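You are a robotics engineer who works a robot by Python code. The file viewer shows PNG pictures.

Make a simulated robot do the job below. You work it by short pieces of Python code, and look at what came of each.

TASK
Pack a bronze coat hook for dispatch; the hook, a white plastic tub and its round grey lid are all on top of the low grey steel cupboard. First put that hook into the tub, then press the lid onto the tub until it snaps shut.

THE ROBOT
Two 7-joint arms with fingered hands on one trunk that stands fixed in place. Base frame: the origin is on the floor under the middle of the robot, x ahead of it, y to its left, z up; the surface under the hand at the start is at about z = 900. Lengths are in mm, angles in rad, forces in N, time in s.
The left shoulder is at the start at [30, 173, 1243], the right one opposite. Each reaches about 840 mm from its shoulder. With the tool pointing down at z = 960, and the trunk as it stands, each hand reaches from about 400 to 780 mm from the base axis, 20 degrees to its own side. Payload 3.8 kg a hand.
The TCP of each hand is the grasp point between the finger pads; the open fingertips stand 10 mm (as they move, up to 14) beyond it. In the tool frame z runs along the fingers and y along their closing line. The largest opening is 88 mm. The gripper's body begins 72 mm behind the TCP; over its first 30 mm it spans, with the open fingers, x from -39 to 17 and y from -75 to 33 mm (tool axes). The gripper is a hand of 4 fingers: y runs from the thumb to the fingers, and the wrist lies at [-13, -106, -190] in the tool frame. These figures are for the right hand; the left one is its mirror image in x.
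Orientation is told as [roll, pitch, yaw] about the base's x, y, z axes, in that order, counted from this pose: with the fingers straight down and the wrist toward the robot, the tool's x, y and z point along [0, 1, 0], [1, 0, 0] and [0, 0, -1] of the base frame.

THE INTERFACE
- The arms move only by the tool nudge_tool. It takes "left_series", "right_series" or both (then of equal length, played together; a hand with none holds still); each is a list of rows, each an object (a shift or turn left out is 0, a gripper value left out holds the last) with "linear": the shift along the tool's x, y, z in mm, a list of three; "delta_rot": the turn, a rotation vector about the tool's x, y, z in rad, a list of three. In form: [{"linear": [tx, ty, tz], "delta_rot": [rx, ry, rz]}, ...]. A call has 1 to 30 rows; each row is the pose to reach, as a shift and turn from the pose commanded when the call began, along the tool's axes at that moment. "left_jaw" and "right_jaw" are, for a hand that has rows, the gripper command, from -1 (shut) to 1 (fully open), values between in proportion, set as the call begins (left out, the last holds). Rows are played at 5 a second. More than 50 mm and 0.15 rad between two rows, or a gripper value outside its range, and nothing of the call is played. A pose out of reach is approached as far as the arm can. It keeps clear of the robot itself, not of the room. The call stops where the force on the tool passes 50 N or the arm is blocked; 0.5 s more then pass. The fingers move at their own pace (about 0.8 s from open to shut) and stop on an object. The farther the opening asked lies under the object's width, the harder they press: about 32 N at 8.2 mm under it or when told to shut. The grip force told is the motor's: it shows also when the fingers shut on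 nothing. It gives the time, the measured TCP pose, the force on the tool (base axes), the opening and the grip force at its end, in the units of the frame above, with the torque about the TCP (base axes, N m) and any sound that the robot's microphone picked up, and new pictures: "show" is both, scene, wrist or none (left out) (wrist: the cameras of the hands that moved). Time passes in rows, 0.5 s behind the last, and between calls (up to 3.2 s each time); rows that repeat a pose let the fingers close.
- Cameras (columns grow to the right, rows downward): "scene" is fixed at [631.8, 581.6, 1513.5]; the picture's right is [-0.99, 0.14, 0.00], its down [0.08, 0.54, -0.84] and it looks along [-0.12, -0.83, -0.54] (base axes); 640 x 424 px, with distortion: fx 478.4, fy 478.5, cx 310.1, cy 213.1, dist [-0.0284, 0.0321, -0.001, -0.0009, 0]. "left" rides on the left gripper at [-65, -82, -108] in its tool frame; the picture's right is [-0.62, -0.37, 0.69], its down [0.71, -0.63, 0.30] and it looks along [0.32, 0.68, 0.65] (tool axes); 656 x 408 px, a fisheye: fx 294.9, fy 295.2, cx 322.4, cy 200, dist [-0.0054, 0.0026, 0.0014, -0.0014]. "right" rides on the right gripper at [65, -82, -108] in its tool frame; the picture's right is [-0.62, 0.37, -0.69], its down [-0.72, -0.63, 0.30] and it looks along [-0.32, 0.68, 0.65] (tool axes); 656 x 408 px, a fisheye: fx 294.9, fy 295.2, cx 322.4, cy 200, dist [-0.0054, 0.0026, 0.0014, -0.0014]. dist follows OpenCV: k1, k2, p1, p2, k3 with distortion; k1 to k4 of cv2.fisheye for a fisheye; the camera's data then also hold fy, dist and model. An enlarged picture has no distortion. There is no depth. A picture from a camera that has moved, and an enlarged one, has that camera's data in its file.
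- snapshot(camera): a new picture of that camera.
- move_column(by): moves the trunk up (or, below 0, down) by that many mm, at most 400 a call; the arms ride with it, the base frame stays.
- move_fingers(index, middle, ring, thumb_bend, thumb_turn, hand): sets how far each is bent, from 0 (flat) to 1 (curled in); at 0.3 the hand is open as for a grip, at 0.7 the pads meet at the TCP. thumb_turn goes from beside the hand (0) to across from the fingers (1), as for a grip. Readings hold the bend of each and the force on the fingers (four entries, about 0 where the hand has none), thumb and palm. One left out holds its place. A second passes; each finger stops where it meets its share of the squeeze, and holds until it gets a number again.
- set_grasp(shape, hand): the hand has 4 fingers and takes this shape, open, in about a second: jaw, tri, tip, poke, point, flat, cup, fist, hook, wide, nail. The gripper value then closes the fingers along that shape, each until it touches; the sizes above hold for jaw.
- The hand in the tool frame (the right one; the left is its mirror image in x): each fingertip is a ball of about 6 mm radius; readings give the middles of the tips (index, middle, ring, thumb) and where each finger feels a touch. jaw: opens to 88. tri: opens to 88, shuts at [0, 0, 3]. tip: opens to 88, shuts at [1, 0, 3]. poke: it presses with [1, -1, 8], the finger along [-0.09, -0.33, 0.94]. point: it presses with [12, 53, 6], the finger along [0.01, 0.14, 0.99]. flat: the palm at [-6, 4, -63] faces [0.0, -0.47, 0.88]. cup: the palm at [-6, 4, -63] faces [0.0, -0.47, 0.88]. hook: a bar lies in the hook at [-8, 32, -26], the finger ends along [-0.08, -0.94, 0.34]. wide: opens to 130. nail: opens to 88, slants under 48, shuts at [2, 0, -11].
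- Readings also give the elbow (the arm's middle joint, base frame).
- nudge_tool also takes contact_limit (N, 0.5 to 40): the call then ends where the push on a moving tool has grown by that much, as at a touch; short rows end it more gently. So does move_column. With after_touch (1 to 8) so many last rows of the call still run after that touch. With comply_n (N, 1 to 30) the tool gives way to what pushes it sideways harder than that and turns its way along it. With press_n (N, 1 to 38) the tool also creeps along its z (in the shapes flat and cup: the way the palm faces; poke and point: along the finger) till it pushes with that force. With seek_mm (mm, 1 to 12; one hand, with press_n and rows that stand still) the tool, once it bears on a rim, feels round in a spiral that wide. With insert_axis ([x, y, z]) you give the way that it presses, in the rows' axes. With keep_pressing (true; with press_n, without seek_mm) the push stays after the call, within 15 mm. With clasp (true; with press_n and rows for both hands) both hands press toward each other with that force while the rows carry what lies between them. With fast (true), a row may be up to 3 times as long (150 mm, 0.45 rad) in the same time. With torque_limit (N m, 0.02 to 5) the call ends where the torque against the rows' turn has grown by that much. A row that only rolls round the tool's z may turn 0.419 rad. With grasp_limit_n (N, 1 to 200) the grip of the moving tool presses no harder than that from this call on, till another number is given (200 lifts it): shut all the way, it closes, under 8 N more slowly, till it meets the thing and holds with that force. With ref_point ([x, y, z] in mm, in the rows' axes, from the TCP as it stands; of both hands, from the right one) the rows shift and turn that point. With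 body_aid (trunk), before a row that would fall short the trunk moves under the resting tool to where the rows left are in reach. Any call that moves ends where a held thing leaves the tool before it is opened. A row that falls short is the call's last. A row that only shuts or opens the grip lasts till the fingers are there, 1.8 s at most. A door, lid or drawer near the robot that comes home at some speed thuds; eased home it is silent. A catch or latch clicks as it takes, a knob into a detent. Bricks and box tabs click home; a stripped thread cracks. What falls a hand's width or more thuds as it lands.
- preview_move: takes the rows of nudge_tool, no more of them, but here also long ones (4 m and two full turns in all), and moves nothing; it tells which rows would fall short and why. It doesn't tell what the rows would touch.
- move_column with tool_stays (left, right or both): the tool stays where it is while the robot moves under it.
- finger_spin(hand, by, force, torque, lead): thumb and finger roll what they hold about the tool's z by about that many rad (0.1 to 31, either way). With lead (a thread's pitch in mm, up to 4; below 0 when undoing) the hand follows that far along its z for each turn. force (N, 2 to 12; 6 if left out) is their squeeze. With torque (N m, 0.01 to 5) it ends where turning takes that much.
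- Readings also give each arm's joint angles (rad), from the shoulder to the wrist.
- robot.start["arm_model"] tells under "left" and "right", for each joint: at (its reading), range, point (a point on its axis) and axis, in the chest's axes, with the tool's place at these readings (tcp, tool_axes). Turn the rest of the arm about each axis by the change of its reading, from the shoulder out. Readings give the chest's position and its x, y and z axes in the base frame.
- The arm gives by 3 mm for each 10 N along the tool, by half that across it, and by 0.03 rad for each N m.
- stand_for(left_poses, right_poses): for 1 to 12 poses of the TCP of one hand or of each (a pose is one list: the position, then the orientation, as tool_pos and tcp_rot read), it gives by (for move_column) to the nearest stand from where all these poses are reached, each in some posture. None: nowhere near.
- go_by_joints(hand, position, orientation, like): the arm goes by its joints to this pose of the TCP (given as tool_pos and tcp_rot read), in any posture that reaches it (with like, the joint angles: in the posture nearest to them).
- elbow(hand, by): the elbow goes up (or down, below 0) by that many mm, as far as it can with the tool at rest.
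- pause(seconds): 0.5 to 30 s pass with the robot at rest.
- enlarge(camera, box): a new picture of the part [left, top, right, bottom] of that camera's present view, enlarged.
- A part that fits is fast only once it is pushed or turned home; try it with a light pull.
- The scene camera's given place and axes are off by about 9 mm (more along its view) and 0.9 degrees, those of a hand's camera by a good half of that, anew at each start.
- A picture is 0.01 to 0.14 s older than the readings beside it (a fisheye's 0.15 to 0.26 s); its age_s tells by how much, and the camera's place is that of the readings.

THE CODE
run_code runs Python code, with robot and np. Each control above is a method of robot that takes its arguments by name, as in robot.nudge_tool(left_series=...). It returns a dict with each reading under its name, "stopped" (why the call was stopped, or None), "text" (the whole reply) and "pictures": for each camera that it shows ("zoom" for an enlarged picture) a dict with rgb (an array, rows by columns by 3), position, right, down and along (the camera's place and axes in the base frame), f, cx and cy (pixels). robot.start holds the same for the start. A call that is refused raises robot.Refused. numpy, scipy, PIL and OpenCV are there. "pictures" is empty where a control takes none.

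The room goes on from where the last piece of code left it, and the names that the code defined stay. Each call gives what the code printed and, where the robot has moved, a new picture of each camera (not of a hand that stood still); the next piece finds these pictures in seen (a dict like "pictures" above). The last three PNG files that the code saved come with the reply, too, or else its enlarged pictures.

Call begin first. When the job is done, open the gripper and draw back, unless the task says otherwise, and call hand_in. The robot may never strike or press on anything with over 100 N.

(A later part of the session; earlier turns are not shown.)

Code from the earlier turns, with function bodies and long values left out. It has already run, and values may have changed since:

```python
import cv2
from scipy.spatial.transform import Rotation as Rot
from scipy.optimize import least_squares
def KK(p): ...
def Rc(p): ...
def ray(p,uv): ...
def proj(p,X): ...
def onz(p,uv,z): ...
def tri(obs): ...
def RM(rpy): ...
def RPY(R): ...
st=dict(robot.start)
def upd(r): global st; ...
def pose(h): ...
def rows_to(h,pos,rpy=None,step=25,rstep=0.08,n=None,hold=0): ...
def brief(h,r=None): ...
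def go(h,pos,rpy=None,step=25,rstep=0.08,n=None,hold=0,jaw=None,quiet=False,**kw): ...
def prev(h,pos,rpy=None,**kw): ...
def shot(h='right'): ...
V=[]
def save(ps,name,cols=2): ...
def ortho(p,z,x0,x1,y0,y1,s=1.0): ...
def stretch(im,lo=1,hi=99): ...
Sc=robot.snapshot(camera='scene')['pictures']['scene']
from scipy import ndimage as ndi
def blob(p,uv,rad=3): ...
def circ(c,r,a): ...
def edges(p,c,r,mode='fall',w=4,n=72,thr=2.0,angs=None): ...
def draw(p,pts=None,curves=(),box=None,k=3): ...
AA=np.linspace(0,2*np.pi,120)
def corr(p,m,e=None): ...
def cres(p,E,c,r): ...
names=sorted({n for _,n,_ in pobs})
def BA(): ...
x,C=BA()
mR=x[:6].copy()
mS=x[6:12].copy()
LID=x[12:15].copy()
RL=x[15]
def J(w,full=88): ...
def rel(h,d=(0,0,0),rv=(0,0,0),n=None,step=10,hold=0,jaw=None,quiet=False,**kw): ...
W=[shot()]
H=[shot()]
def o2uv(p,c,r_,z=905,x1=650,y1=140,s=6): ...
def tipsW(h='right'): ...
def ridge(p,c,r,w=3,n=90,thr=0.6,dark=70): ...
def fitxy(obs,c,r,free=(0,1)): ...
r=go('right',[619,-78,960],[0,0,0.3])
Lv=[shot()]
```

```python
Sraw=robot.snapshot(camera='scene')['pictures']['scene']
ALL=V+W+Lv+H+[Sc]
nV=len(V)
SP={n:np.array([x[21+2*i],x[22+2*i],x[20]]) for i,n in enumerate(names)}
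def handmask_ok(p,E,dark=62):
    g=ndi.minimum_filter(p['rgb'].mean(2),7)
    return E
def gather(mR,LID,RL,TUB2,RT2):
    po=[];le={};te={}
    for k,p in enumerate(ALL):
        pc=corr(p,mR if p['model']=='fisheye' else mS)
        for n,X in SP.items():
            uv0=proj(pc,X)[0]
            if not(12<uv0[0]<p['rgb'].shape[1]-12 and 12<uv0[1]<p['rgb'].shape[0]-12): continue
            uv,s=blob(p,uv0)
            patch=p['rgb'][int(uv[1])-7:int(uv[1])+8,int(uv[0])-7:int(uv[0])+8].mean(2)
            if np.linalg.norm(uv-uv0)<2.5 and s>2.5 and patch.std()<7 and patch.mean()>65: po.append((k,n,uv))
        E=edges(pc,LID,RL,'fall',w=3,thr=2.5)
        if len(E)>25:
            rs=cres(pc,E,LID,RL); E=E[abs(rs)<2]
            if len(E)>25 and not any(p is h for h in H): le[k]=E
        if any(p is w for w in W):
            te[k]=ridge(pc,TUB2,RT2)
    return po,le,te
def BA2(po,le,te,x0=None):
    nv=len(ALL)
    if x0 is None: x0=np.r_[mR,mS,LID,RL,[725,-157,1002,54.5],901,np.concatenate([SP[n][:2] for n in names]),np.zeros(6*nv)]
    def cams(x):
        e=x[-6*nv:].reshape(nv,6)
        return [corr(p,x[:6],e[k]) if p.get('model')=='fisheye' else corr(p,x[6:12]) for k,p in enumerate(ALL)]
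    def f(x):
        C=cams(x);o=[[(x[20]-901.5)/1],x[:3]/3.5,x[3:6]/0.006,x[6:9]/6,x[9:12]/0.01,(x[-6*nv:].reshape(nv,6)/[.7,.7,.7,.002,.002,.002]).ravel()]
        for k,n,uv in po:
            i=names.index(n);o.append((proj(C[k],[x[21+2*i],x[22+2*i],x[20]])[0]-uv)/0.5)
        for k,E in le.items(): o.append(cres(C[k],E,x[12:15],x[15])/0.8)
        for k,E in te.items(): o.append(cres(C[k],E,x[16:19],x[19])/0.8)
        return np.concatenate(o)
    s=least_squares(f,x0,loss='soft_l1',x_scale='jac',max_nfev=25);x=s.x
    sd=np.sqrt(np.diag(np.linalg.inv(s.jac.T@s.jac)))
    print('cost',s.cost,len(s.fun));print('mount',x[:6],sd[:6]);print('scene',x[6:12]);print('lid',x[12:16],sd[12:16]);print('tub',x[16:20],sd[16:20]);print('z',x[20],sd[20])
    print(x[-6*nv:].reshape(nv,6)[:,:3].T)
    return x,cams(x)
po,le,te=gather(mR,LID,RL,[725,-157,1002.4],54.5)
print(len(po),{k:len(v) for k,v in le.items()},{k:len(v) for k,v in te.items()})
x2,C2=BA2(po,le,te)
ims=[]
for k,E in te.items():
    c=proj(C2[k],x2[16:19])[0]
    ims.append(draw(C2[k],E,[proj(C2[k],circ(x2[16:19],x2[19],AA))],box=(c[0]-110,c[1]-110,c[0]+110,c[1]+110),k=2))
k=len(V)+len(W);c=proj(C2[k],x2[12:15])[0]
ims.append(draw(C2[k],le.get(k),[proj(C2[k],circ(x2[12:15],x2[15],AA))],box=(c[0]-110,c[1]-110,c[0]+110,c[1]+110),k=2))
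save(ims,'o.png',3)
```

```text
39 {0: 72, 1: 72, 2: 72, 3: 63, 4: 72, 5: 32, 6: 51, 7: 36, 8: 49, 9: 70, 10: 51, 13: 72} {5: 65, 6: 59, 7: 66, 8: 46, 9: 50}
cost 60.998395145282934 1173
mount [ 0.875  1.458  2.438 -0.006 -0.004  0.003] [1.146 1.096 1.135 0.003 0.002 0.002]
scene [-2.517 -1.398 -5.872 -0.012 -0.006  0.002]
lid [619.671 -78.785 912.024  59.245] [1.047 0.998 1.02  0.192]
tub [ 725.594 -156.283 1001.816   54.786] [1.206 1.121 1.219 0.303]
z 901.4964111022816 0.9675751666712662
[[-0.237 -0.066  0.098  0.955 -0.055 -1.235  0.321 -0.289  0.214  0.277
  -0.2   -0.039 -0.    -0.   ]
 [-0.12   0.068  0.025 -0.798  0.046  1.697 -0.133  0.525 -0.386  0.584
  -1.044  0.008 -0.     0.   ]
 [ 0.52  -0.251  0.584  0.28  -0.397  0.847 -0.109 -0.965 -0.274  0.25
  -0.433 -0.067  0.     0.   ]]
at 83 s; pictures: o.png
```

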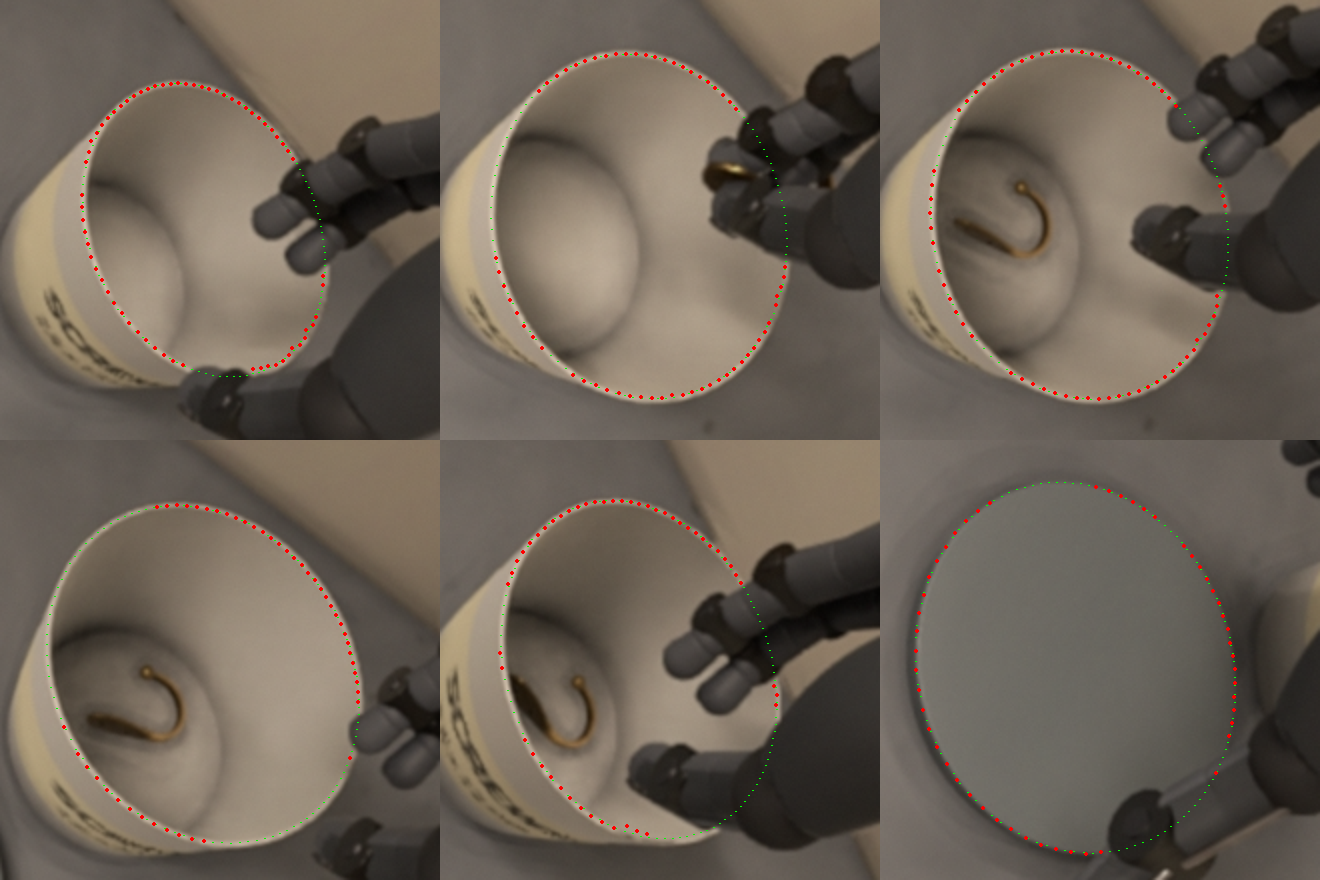

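```python
mR=x2[:6].copy();mS=x2[6:12].copy();LID=x2[12:15].copy();RL=x2[15];TUB2=x2[16:19].copy();RT2=x2[19]
for w in (124,118,112,130):
    r=rel('right',hold=3,jaw=J(w,130),quiet=True); print(w,r['right_width'],r['right_fingertips'],r['right_bend'])
for yaw in (0.0,0.15,0.3):
    prev('right',[725,-152,995],[0,0,yaw])
```

```text
124 123.5 [[5.6, 68.3, -9.2], [-9.0, 68.2, -8.2], [-22.4, 68.8, -11.9], [-0.1, -68.2, -9.7]] [0.16, 0.18, 0.14, 0.0, 1.0]
118 118.7 [[4.9, 63.6, -7.4], [-9.9, 65.2, -5.7], [-22.8, 66.0, -9.3], [-0.2, -66.0, -8.4]] [0.19, 0.2, 0.17, 0.0, 1.0]
112 110.9 [[4.6, 61.9, -4.7], [-8.4, 61.6, -3.7], [-23.1, 62.9, -7.3], [-0.5, -62.3, -5.7]] [0.21, 0.22, 0.2, 0.0, 1.0]
130 129.8 [[5.2, 70.0, -12.9], [-8.7, 71.3, -11.0], [-23.7, 71.0, -14.0], [0.1, -71.3, -13.6]] [0.13, 0.15, 0.12, 0.0, 1.0]
every row is in reach
right fingertips at the last pose, as now bent (base frame): [[798.0, -146.0, 1008.0], [799.0, -160.0, 1006.0], [799.0, -175.0, 1009.0], [657.0, -152.0, 1008.0]]
every row is in reach
right fingertips at the last pose, as now bent (base frame): [[796.0, -135.0, 1008.0], [799.0, -149.0, 1006.0], [802.0, -164.0, 1009.0], [658.0, -162.0, 1008.0]]
every row is in reach
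right fingertips at the last pose, as now bent (base frame): [[793.0, -125.0, 1008.0], [798.0, -138.0, 1006.0], [803.0, -152.0, 1009.0], [660.0, -173.0, 1008.0]]
at 89 s; pictures: scene
```

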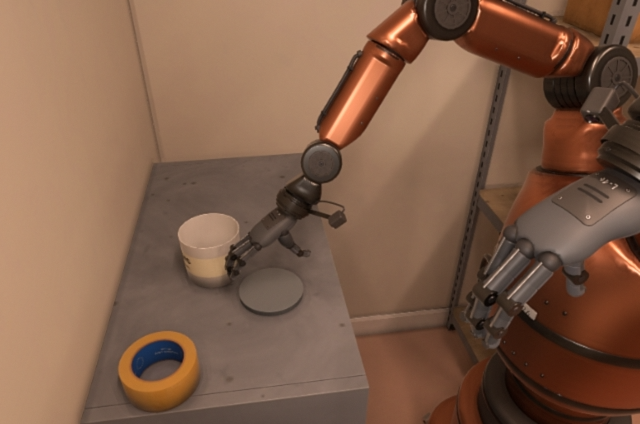

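```python
def lid_in_tool(p,c0,verbose=True):
    pc=corr(p,mR); E=edges(pc,c0,RL,'fall',w=4,thr=2.0,n=120)
    q,e=fitxy([(pc,E)],c0,RL,(0,1,2)); E=edges(pc,q[:3],RL,'fall',w=2,thr=2.0,n=120)
    E=E[abs(cres(pc,E,q[:3],RL))<1.2]; q,e=fitxy([(pc,E)],q[:3],RL,(0,1,2))
    Rt=Rc(p)@np.linalg.inv(CAMT)
    t=Rt.T@(q[:3]-p['position'])+[65,-82,-108]
    if verbose: print('lid world',q[:3],'in tool',t,'n',len(E),e)
    return q[:3],t,E,pc
CAMT=np.mean([p['tR'].T@Rc(p) for p in V+W+Lv+H],0);U,_,Vt=np.linalg.svd(CAMT);CAMT=U@Vt;print(CAMT)
r=go('right',[618.4,-74.5,920],[0.003,-0.01,0.3],step=10)
p=shot(); q,t,E,pc=lid_in_tool(p,LID); brief('right')
```

```text
[[-0.62  -0.714 -0.324]
 [ 0.369 -0.63   0.684]
 [-0.693  0.304  0.654]]
right pos [621.3, -72.8, 920.7] rot [0.001, -0.012, 0.305] F [0.3, 0.3, 0.3] w 129.9 gf 0.1 stop None
lid world [620.638 -80.224 913.789] in tool [-5.31  -2.269  8.35 ] n 82 0.11580089248082609
right pos [620.3, -72.6, 918.6] rot [0.001, -0.01, 0.305] F [-0.1, 0.4, 1.0] w 129.9 gf 0.0 stop None
at 91 s; pictures: scene, right
```

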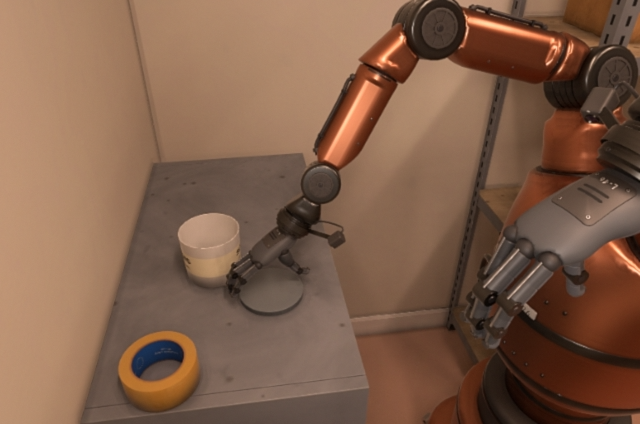

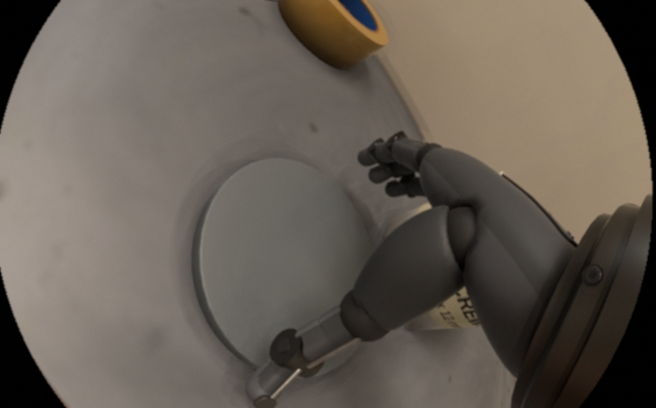

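```python
r=rel('right',[-1.8,-1.3,-10],n=2)
r=rel('right',[0,0,-18],n=18,contact_limit=2.5)
print(r['right_finger forces'],r.get('right_touch'));print(tipsW())
p=shot(); q,t,E,pc=lid_in_tool(p,LID); brief('right')
zs=robot.enlarge(camera='scene',box=[215,245,325,325])['pictures']['zoom']
```

```text
right pos [619.5, -76.0, 911.3] rot [0.001, -0.01, 0.305] F [-0.8, -0.2, 0.0] w 129.9 gf 0.0 stop None
right pos [618.9, -76.1, 898.6] rot [0.001, -0.009, 0.306] F [0.7, -0.8, 1.2] w 129.9 gf 0.2 stop stopped in row 15 (right hand): the force on the tool changed by as much as was asked; the commanded pose now lies on the row's line, as far along as the tool got
[0.0, 0.0, 0.0, 0.1, 0.9, 0.0] [None, None, None, [0.0, -59.1, -14.2]]
[[683.972 -50.102 912.135]
 [689.415 -62.958 910.233]
 [693.623 -77.363 913.215]
 [550.772 -97.533 911.558]]
lid world [621.164 -78.251 913.296] in tool [ -2.344   0.129 -14.136] n 68 0.12133029698489675
right pos [619.0, -76.0, 898.6] rot [0.001, -0.009, 0.306] F [-0.3, 0.6, 1.9] w 129.4 gf 0.1 stop None
at 97 s; pictures: scene, right, 135_zoom.png
```

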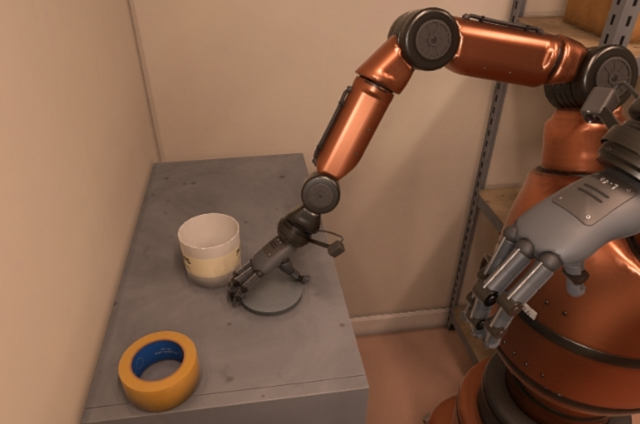

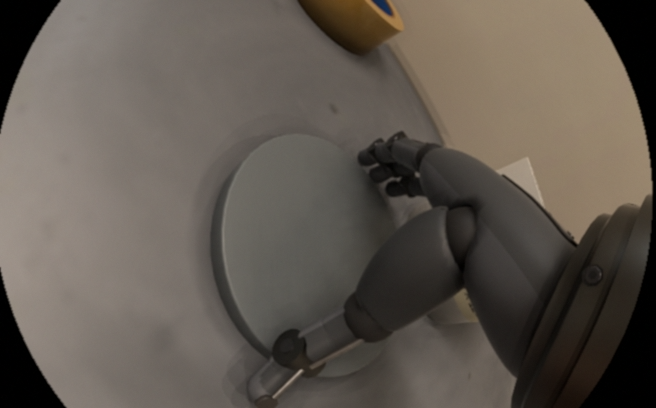

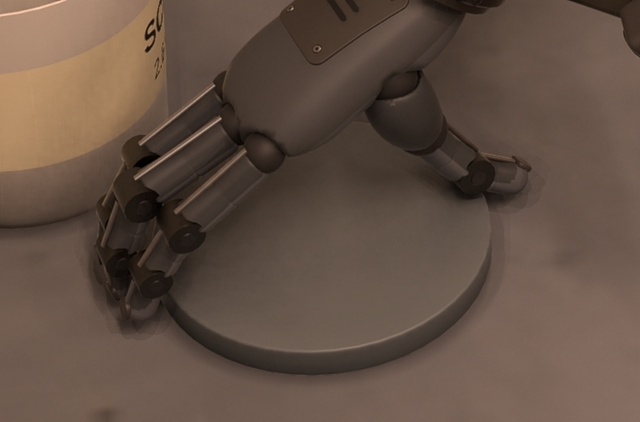

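```python
def side(zp,xt=0,s=4,y0=-95,y1=115,z0=-100,z1=25):
    pc=corr(zp,mS); p,R=pose('right')
    ys=np.arange(y1,y0,-1/s);zz=np.arange(z0,z1,1/s);Y,Z=np.meshgrid(ys,zz)
    X=p+np.c_[np.full(Y.size,xt),Y.ravel(),Z.ravel()]@R.T
    uv=proj(pc,X).reshape(Y.shape+(2,)).astype(np.float32)
    im=cv2.remap(zp['rgb'],uv[...,0],uv[...,1],cv2.INTER_CUBIC); im=np.clip((im/255.)**0.6*330,0,255).astype(np.uint8)
    for t in st['right_fingertips']:
        cv2.circle(im,(int((y1-t[1])*s),int((t[2]-z0)*s)),3,(255,0,0),-1)
    for y in range(-80,101,20):
        for z in range(-80,21,20): cv2.circle(im,(int((y1-y)*s),int((z-z0)*s)),1,(0,255,0),-1)
    return im
def zoomhand(hw=75,hh=55,up=25):
    p,R=pose('right'); c=proj(corr(Sraw,mS),p+[0,0,up])[0]
    return robot.enlarge(camera='scene',box=[int(c[0]-hw),int(c[1]-hh),int(c[0]+hw),int(c[1]+hh)])['pictures']['zoom']
r=rel('right',[0,0,30],n=4)
r=go('right',[600,20,1130],[0,0,-0.1])
ims=[]
r=rel('right',hold=3,jaw=J(119,130),quiet=True); ims.append(side(zoomhand(95,70)));print(r['right_fingertips'],r['right_bend'])
for fb,tb in [(0.12,0.3),(0.0,0.45),(0.06,0.15)]:
    r=upd(robot.move_fingers(index=fb,middle=fb,ring=fb,thumb_bend=tb,thumb_turn=1.0,hand='right'))
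    print(fb,tb,r['right_fingertips'],r['right_bend'],r['right_width'],r['right_shape']); ims.append(side(zoomhand(95,70)))
save(ims,'o.png',2)
```

```text
right pos [620.1, -76.1, 927.0] rot [0.001, -0.011, 0.306] F [0.1, 0.0, -0.1] w 129.4 gf 0.0 stop None
right pos [599.1, 20.7, 1128.9] rot [-0.001, -0.006, -0.101] F [-0.2, 0.0, 0.1] w 129.4 gf 0.0 stop None
[[5.2, 64.3, -8.5], [-7.9, 64.9, -5.9], [-23.4, 66.2, -10.3], [0.2, -64.5, -8.3]] [0.19, 0.2, 0.17, 0.0, 1.0]
0.12 0.3 [[7.9, 64.1, -6.9], [-9.6, 63.9, -2.0], [-24.5, 65.8, -7.7], [-0.1, -49.9, 1.2]] [0.18, 0.21, 0.17, 0.34, 1.0] 100.7 fingers
0.0 0.45 [[9.5, 80.0, -19.2], [-8.7, 77.6, -9.1], [-26.9, 82.4, -20.1], [-0.1, -49.9, 1.2]] [0.0, 0.1, 0.01, 0.32, 1.0] 116.6 fingers
0.06 0.15 [[9.4, 76.0, -14.0], [-9.6, 81.6, -9.9], [-26.6, 76.7, -14.9], [0.0, -60.3, -2.3]] [0.06, 0.06, 0.06, 0.23, 1.0] 121.4 fingers
at 106 s; pictures: scene, right, o.png
```

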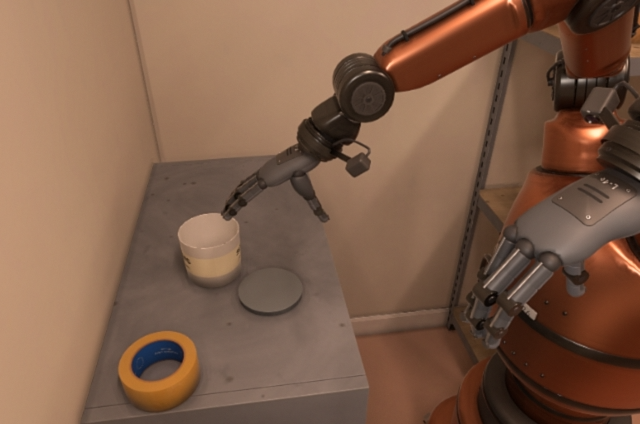

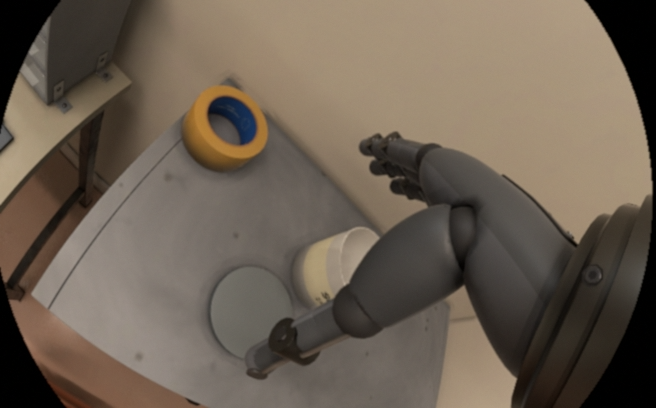

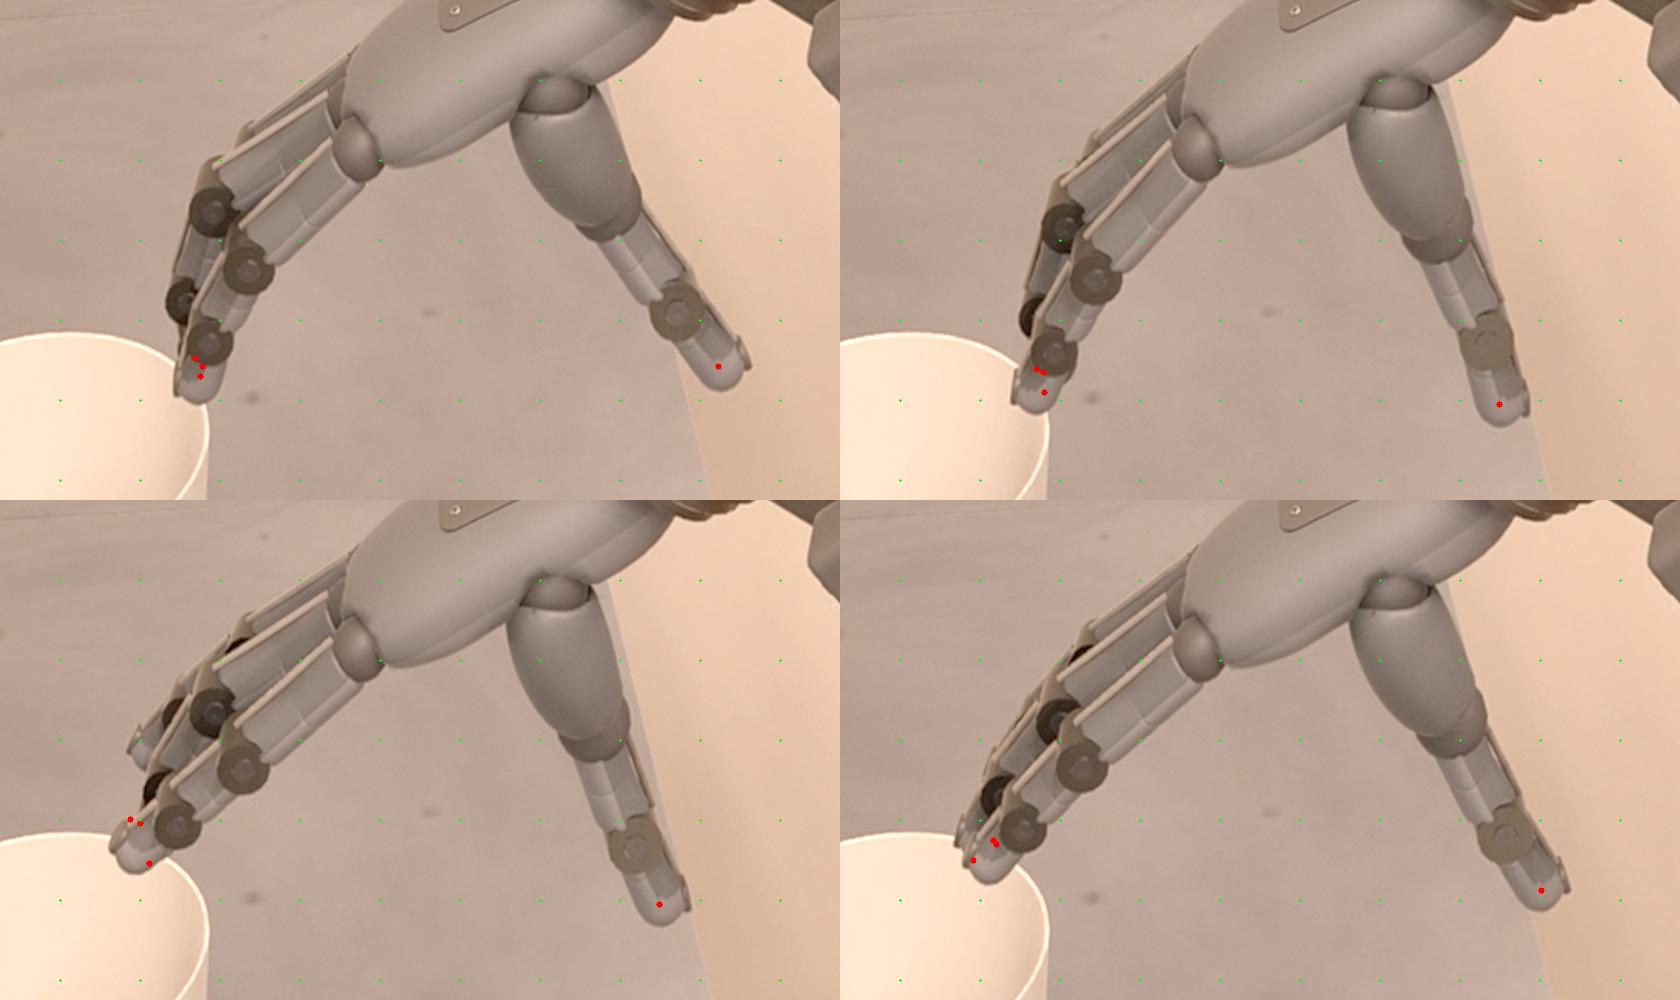

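```python
ims=[]
r=upd(robot.set_grasp(shape='wide',hand='right')); r=rel('right',hold=2,jaw=1,quiet=True)
print(r['right_fingertips'],r['right_bend']); ims.append(side(zoomhand(95,70)))
for tb in (0.05,0.15,0.25):
    r=upd(robot.move_fingers(thumb_bend=tb,hand='right'))
    print(tb,r['right_fingertips'],r['right_bend'],r['right_width'],r['right_shape']); ims.append(side(zoomhand(95,70)))
save(ims,'o.png',2)
```

```text
[[4.3, 70.3, -11.9], [-9.1, 71.3, -11.6], [-23.1, 70.9, -14.0], [0.3, -70.8, -12.6]] [0.13, 0.15, 0.12, 0.0, 1.0]
0.05 [[4.3, 70.3, -11.9], [-9.1, 71.3, -11.6], [-23.1, 70.9, -14.0], [-8.5, -65.0, -7.4]] [0.13, 0.15, 0.12, 0.04, 1.0] 121.0 fingers
0.15 [[4.3, 70.3, -11.9], [-9.1, 71.3, -11.6], [-23.1, 70.9, -14.0], [-12.1, -58.7, -4.0]] [0.13, 0.15, 0.12, 0.22, 1.0] 115.2 fingers
0.25 [[4.3, 70.3, -11.9], [-9.1, 71.3, -11.6], [-23.1, 70.9, -14.0], [-12.6, -51.8, -0.9]] [0.13, 0.15, 0.12, 0.25, 1.0] 109.3 fingers
at 111 s; pictures: scene, right, o.png
```

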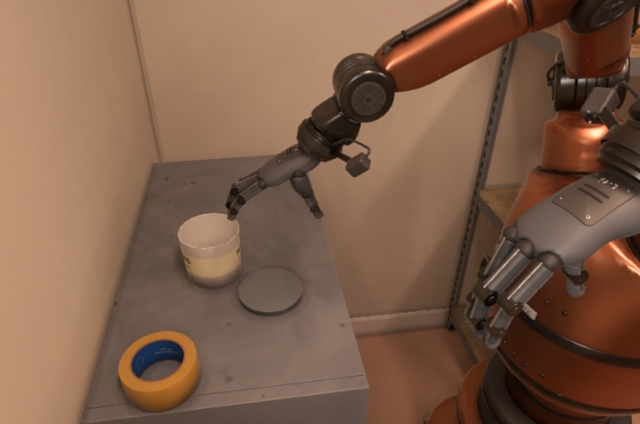

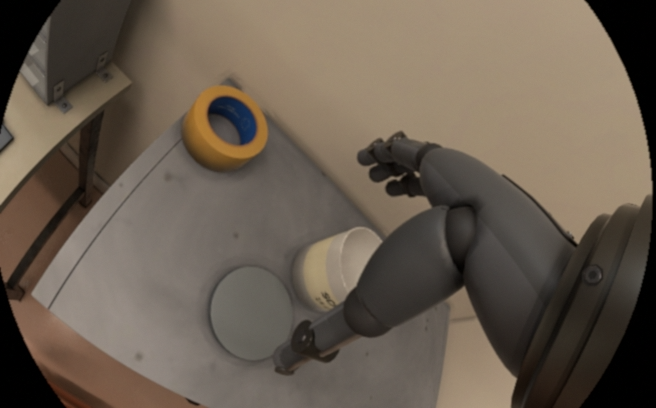

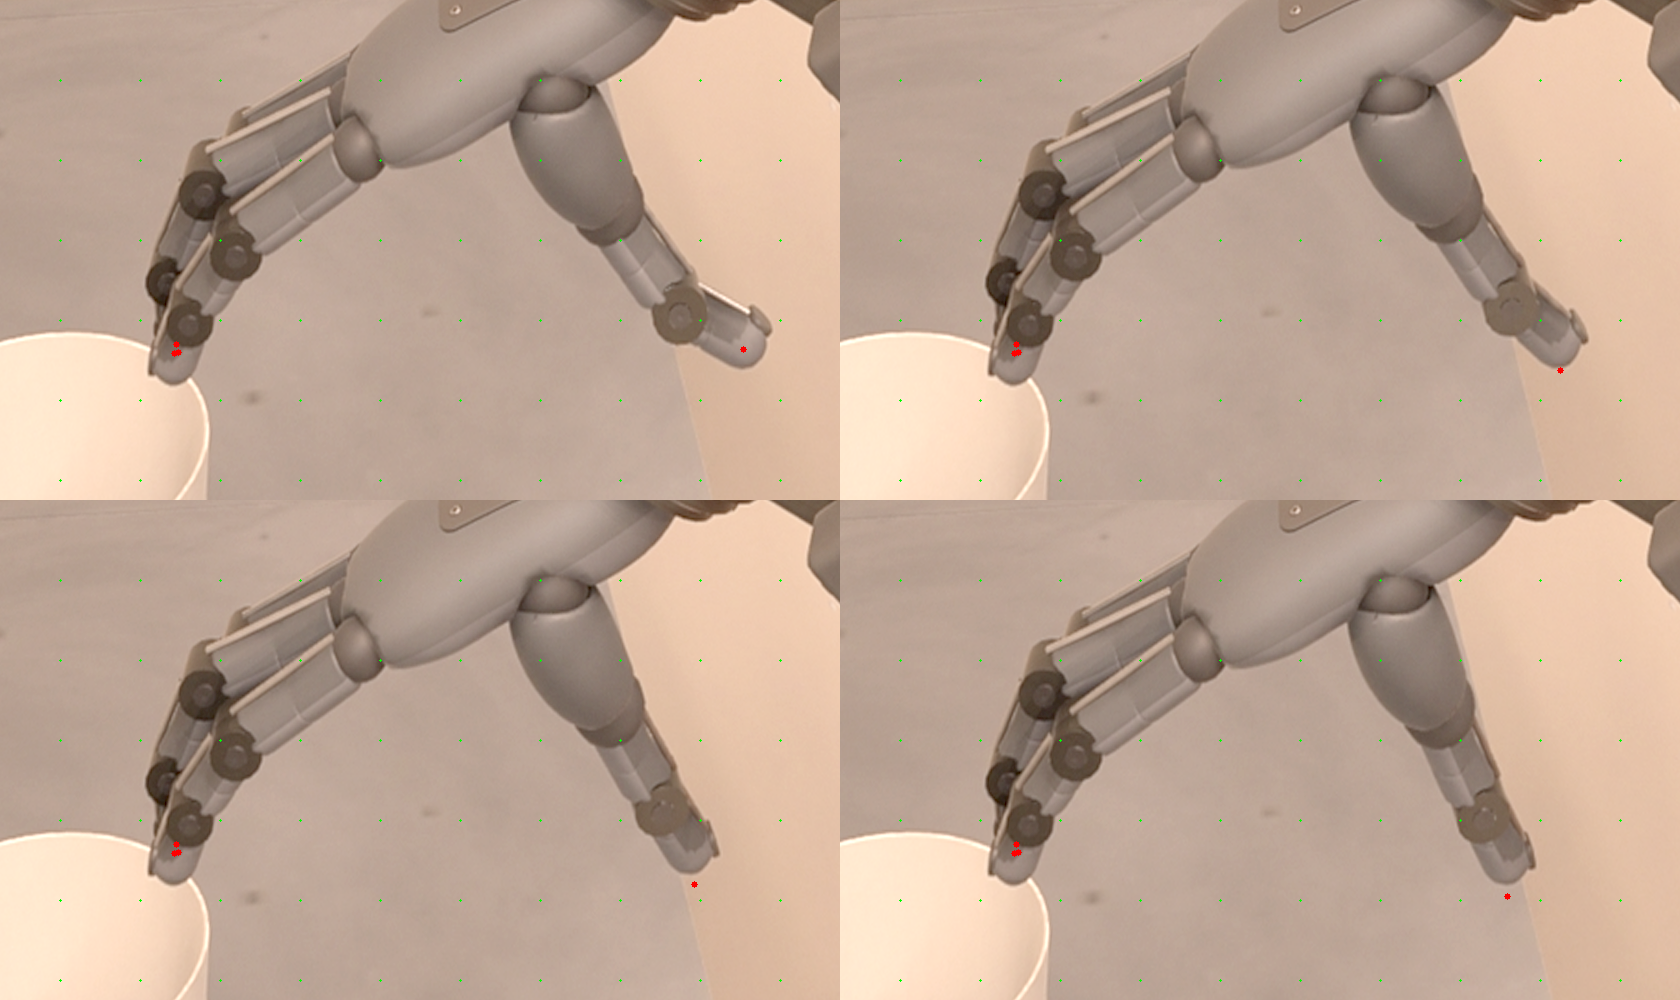

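```python
r=upd(robot.set_grasp(shape='wide',hand='right'))
r=go('right',[618.5,-74.5,990],[0,0.02,0.3],jaw=1)
r=go('right',[618.5,-74.5,918],[0,0.02,0.3],step=15)
p=shot(); q,t,E,pc=lid_in_tool(p,LID); brief('right')
P_,R_=pose('right')
d=R_@(t-np.array([-4.0,0,-8.3])); print(d)
r=rel('right',[d[0],d[1],0],n=1)
r=rel('right',[0,0,d[2]],n=6,contact_limit=2.5)
p=shot(); q,t,E,pc=lid_in_tool(p,LID); brief('right'); print(tipsW())
```

```text
right pos [620.3, -73.9, 992.2] rot [-0.001, 0.02, 0.3] F [0.0, -0.7, 0.4] w 129.6 gf 0.0 stop None
right pos [617.6, -75.5, 916.6] rot [0.001, 0.02, 0.3] F [0.5, -0.3, 0.2] w 129.6 gf 0.1 stop None
lid world [621.029 -78.7   912.663] in tool [-3.353  2.18   5.356] n 66 0.11072103241204556
right pos [618.2, -75.4, 917.2] rot [0.001, 0.02, 0.3] F [0.4, -0.2, -1.3] w 129.6 gf 0.0 stop None
[  1.626   1.194 -13.696]
right pos [619.1, -74.3, 916.2] rot [0.001, 0.02, 0.3] F [0.2, -0.4, -0.6] w 129.6 gf 0.0 stop None
right pos [617.7, -74.1, 905.7] rot [0.001, 0.02, 0.3] F [0.7, -0.4, 0.6] w 129.6 gf 0.1 stop None
lid world [621.497 -78.44  913.357] in tool [-4.625  1.244 -7.602] n 56 0.11410503169845639
right pos [617.8, -74.2, 905.9] rot [0.001, 0.02, 0.3] F [-0.1, 0.8, 0.9] w 129.6 gf 0.1 stop None
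[[683.907 -49.262 916.396]
 [688.816 -61.77  916.063]
 [692.934 -76.201 919.555]
 [551.445 -94.635 920.091]]
at 119 s; pictures: scene, right
```

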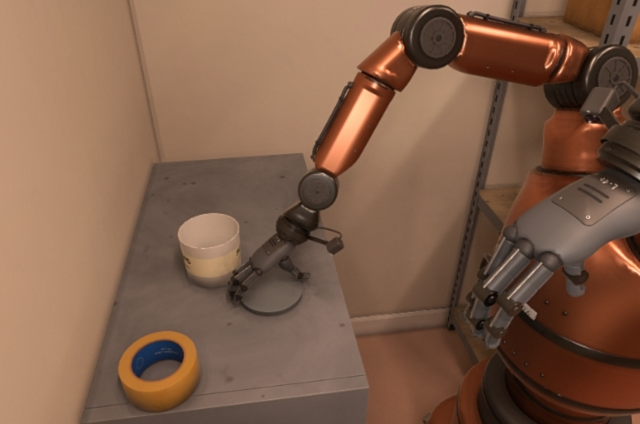

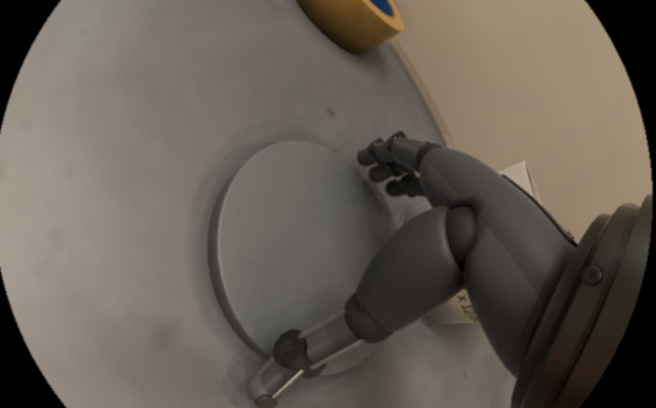

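```python
r=rel('right',[0,0,-1.5],n=1)
r=rel('right',hold=6,jaw=-1,grasp_limit_n=8)
def fing(r): print('ff',r['right_finger forces'],'\n touch',r.get('right_touch'),'\n tips',r['right_fingertips'],'mean',r.get('right_mean force'),'M',r['right_moment'])
fing(r)
zs=robot.enlarge(camera='scene',box=[215,245,325,325])['pictures']['zoom']
```

```text
right pos [617.9, -74.4, 902.6] rot [0.001, 0.02, 0.3] F [-0.3, 0.6, 0.6] w 129.6 gf 0.0 stop None
right pos [616.1, -73.9, 904.2] rot [0.0, 0.026, 0.302] F [0.9, -0.1, 2.8] w 113.2 gf 7.7 stop None
ff [3.9, 2.3, 2.7, 0.0, 9.6, 0.0] 
 touch [[4.8, 56.0, -9.6], [-8.8, 58.3, -4.1], [-22.9, 55.1, -8.0], [0.8, -60.0, -4.8]] 
 tips [[5.1, 61.2, -4.7], [-8.4, 61.5, -4.0], [-22.7, 60.0, -4.8], [1.5, -63.6, -5.7]] mean [-0.09, -0.06, 1.6] M [-0.06, 0.22, -0.07]
at 122 s; pictures: scene, right, 172_zoom.png
```

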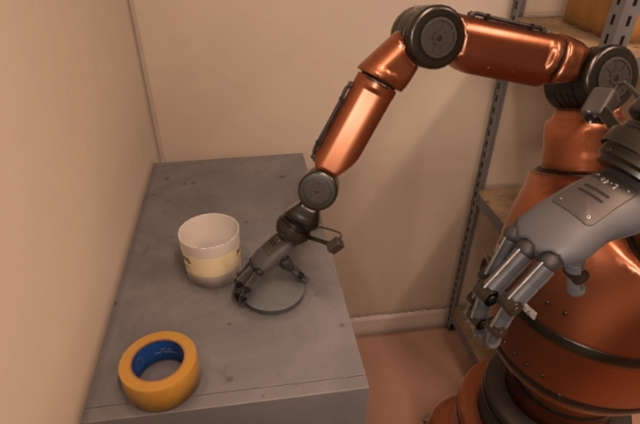

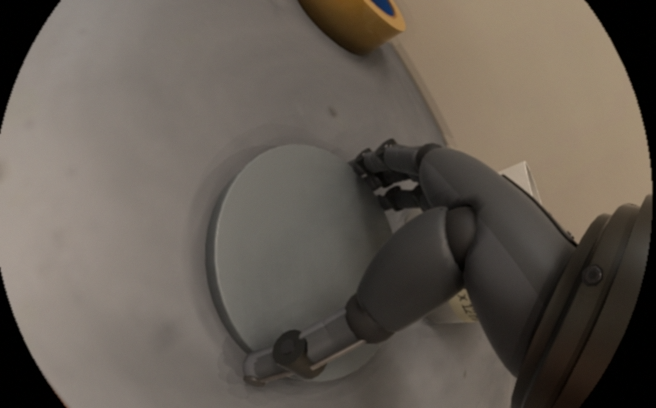

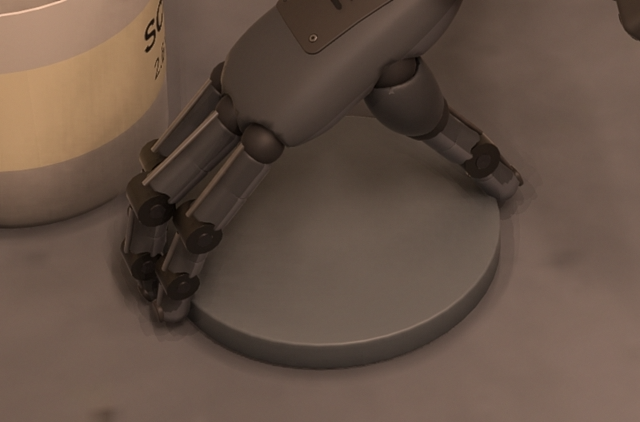

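```python
def circ3(c,r,tilt,a):
    R=Rot.from_rotvec([tilt[0],tilt[1],0]).as_matrix()
    return c+np.c_[r*np.cos(a),r*np.sin(a),np.zeros(len(a))]@R.T
def tiltcam(p,c,tilt):
    R=Rot.from_rotvec([tilt[0],tilt[1],0]).as_matrix(); q=dict(p)
    q['position']=c+R.T@(p['position']-c)
    for k in('right','down','along'): q[k]=R.T@p[k]
    return q
def fit5(obs,c,tilt,r,w=(5,2.5,1.5),mode='fall'):
    v=np.r_[c,tilt].astype(float)
    for ww in w:
        Es=[edges(tiltcam(p,v[:3],v[3:]),v[:3],r,mode,w=ww*s,thr=1.5/s,n=160) for p,s in obs]
        def f(v): return np.concatenate([cres(tiltcam(p,v[:3],v[3:]),E,v[:3],r)/s for (p,s),E in zip(obs,Es)])/0.25
        so=least_squares(f,v,loss='cauchy',x_scale=[1,1,1,.01,.01]); v=so.x
    return v,Es,np.median(abs(so.fun))*0.25
def totool(p,X):
    Rt=Rc(p)@CAMT.T
    return Rt.T@(X-p['position'])+[65,-82,-108]
def heldlid(show=True,guess=None):
    p=robot.snapshot(camera='right')['pictures']['right']; pc=corr(p,mR)
    Rt=Rc(p)@CAMT.T
    g=np.array([-4,-2,-9.]) if guess is None else guess
    c=p['position']+Rt@(g-[65,-82,-108])
    v,Es,e=fit5([(pc,1)],c,[0,0],RL)
    n=Rot.from_rotvec([v[3],v[4],0]).apply([0,0,1])
    t=totool(p,v[:3])
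    print('lid',v,'tool',t,'n_tool',Rt.T@n,'err',e,len(Es[0]))
    im=draw(pc,Es[0],[proj(pc,circ3(v[:3],RL,v[3:],AA))],box=(150,110,450,408),k=3)
    return v,t,Rt.T@n,im,p
v,t,n,im,p=heldlid()
r=rel('right',[0,0,12],n=6); fing(r)
v,t,n,im,p=heldlid()
r=upd(robot.pause(seconds=3)); fing(r); print(r['stopped'])
v,t,n,im,p=heldlid()
zs=robot.enlarge(camera='scene',box=[215,245,325,325])['pictures']['zoom']
save([im,zs['rgb']],'o.png')
```

```text
lid [617.783 -81.067 913.653   0.003  -0.005] tool [-5.526 -1.842 -7.976] n_tool [-0.    -0.034 -0.999] err 0.11599902666338513 102
right pos [617.9, -73.1, 915.3] rot [0.002, 0.025, 0.301] F [0.5, -0.3, 2.6] w 97.6 gf 8.2 stop None
ff [1.0, 0.7, 0.1, 0.0, 2.7, 0.0] 
 touch [[3.0, 44.9, -1.9], [-9.0, 47.2, 2.1], None, [-1.1, -51.3, 5.1]] 
 tips [[4.5, 49.5, 1.9], [-9.7, 51.6, 1.7], [-23.5, 56.6, -4.3], [-0.1, -51.3, 0.2]] mean None M [-0.07, 0.15, -0.01]
lid [618.655 -78.867 924.344  -0.017   0.002] tool [-4.365 -1.612 -7.923] n_tool [ 0.018 -0.017 -1.   ] err 0.49599713677214174 17
ff [0.8, 1.1, 0.1, 0.1, 4.8, 0.0] 
 touch [[4.6, 34.7, 5.4], [-8.1, 36.9, 5.2], None, [0.4, -41.7, 8.1]] 
 tips [[4.5, 39.6, 3.7], [-9.3, 41.0, 2.8], [-24.1, 57.7, -3.9], [0.5, -40.8, 4.6]] mean [0.5, 0.29, 4.5] M [-0.09, 0.17, -0.01]
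None
lid [599.931 -86.812 925.007   0.142  -0.372] tool [ -7.47  -21.417  -5.208] n_tool [-0.023 -0.409 -0.912] err 0.31426768073474154 20
at 126 s; pictures: scene, right, o.png
```

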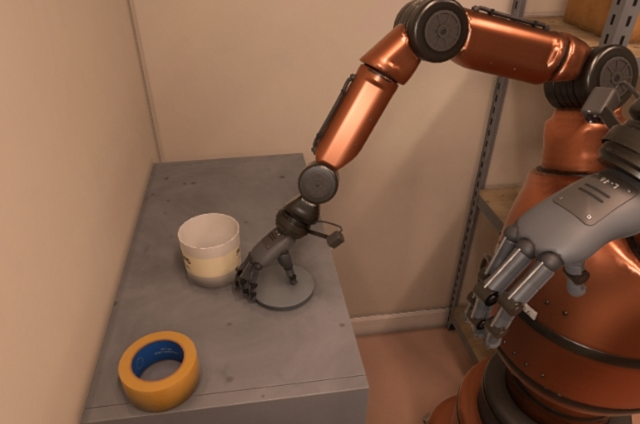

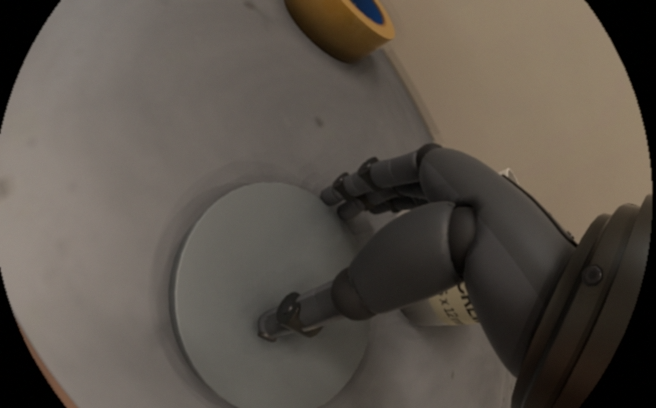

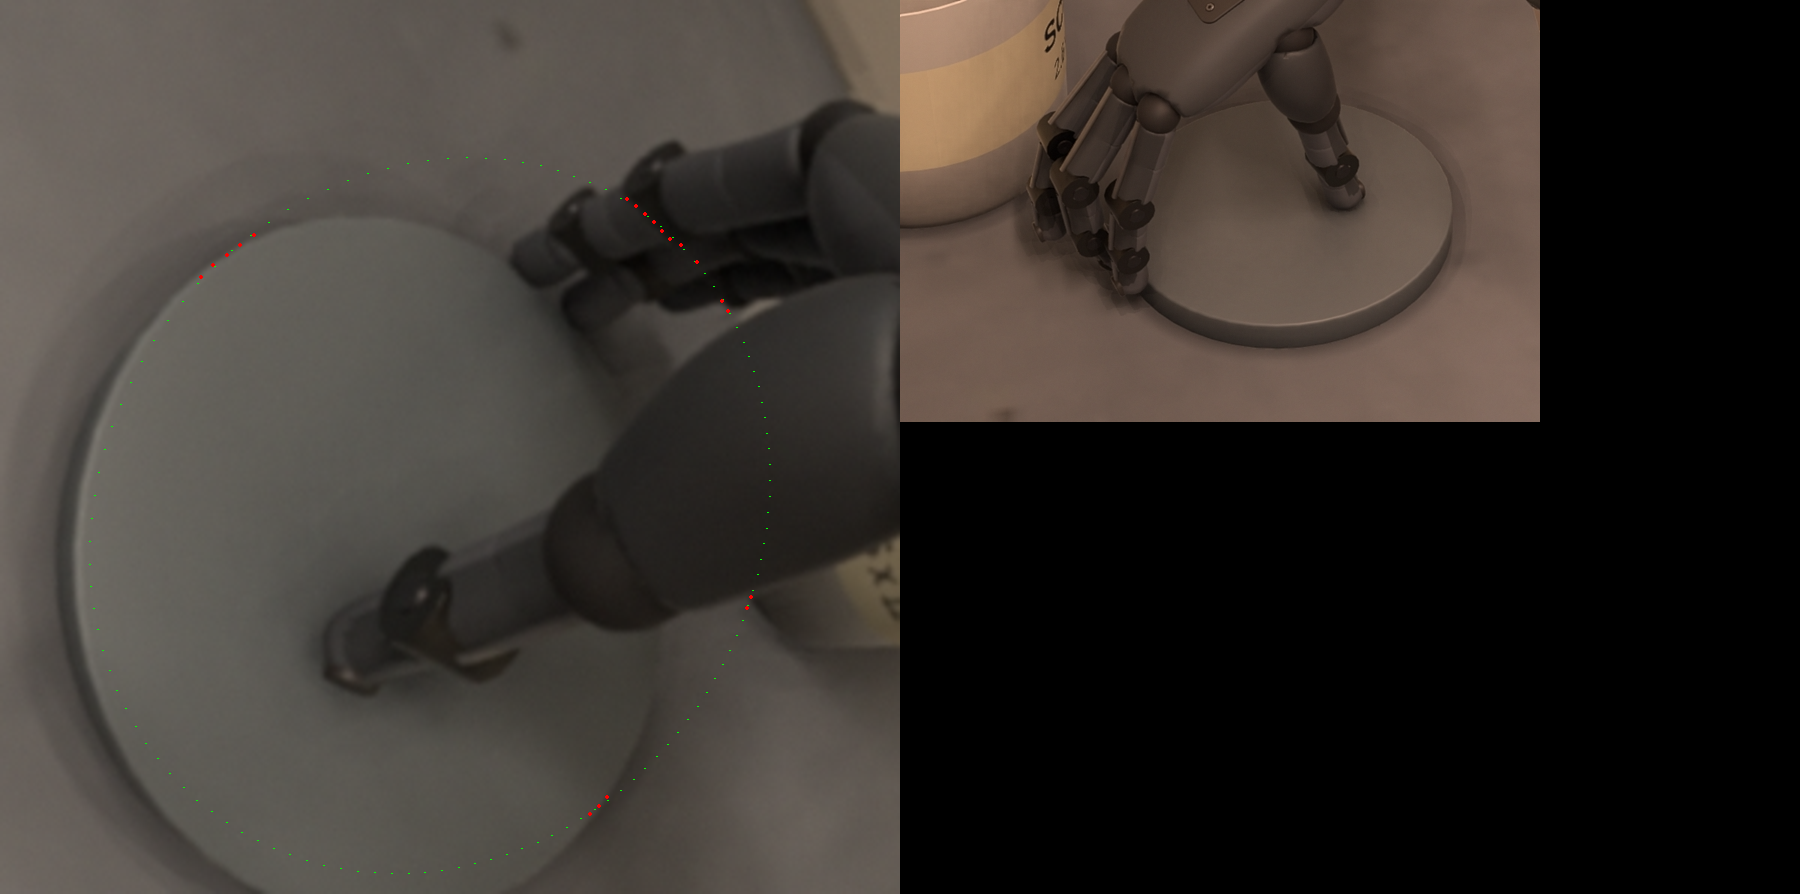

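```python
r=rel('right',[0,0,15],n=2,jaw=J(82,130))
r=rel('right',[-15,0,35],n=3,jaw=1)
p=shot()
q,t,E,pc=lid_in_tool(p,onz(corr(robot.snapshot(camera='scene')['pictures']['scene'],mS),(284,287),912)); LID=q.copy()
save([draw(pc,E,[proj(pc,circ(q,RL,AA))],box=(100,110,450,408),k=2)],'o.png',1)
r=go('right',[560,-260,990],[0,0,0])
r=upd(robot.set_grasp(shape='poke',hand='right'));print(r['right_fingertips'])
r=go('right',[560,-260,922],[0,-0.5,0],step=15)
print(tipsW())
```

```text
right pos [616.7, -74.0, 930.1] rot [0.001, 0.021, 0.3] F [-0.7, -0.6, -0.3] w 80.2 gf 0.0 stop None
right pos [599.2, -73.8, 965.3] rot [0.001, 0.021, 0.3] F [0.6, 0.3, -0.3] w 129.7 gf 0.1 stop None
lid world [597.257 -82.722 909.813] in tool [-6.661 -5.019 56.422] n 14 0.4765370984348809
right pos [561.7, -260.8, 989.5] rot [0.001, 0.001, 0.001] F [0.9, -0.1, -0.3] w 129.7 gf 0.1 stop None
[[2.5, 2.6, 3.0], [-7.4, -3.2, -34.9], [-21.8, -5.7, -41.0], [8.4, 1.9, -32.2]]
right pos [561.9, -258.7, 920.9] rot [0.002, -0.499, 0.0] F [-0.3, 0.1, -0.5] w 0.0 gf 0.0 stop None
[[ 562.504 -256.396  918.957]
 [ 539.772 -266.08   954.606]
 [ 534.63  -278.795  959.861]
 [ 544.226 -252.168  949.776]]
at 135 s; pictures: scene, right, o.png
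```

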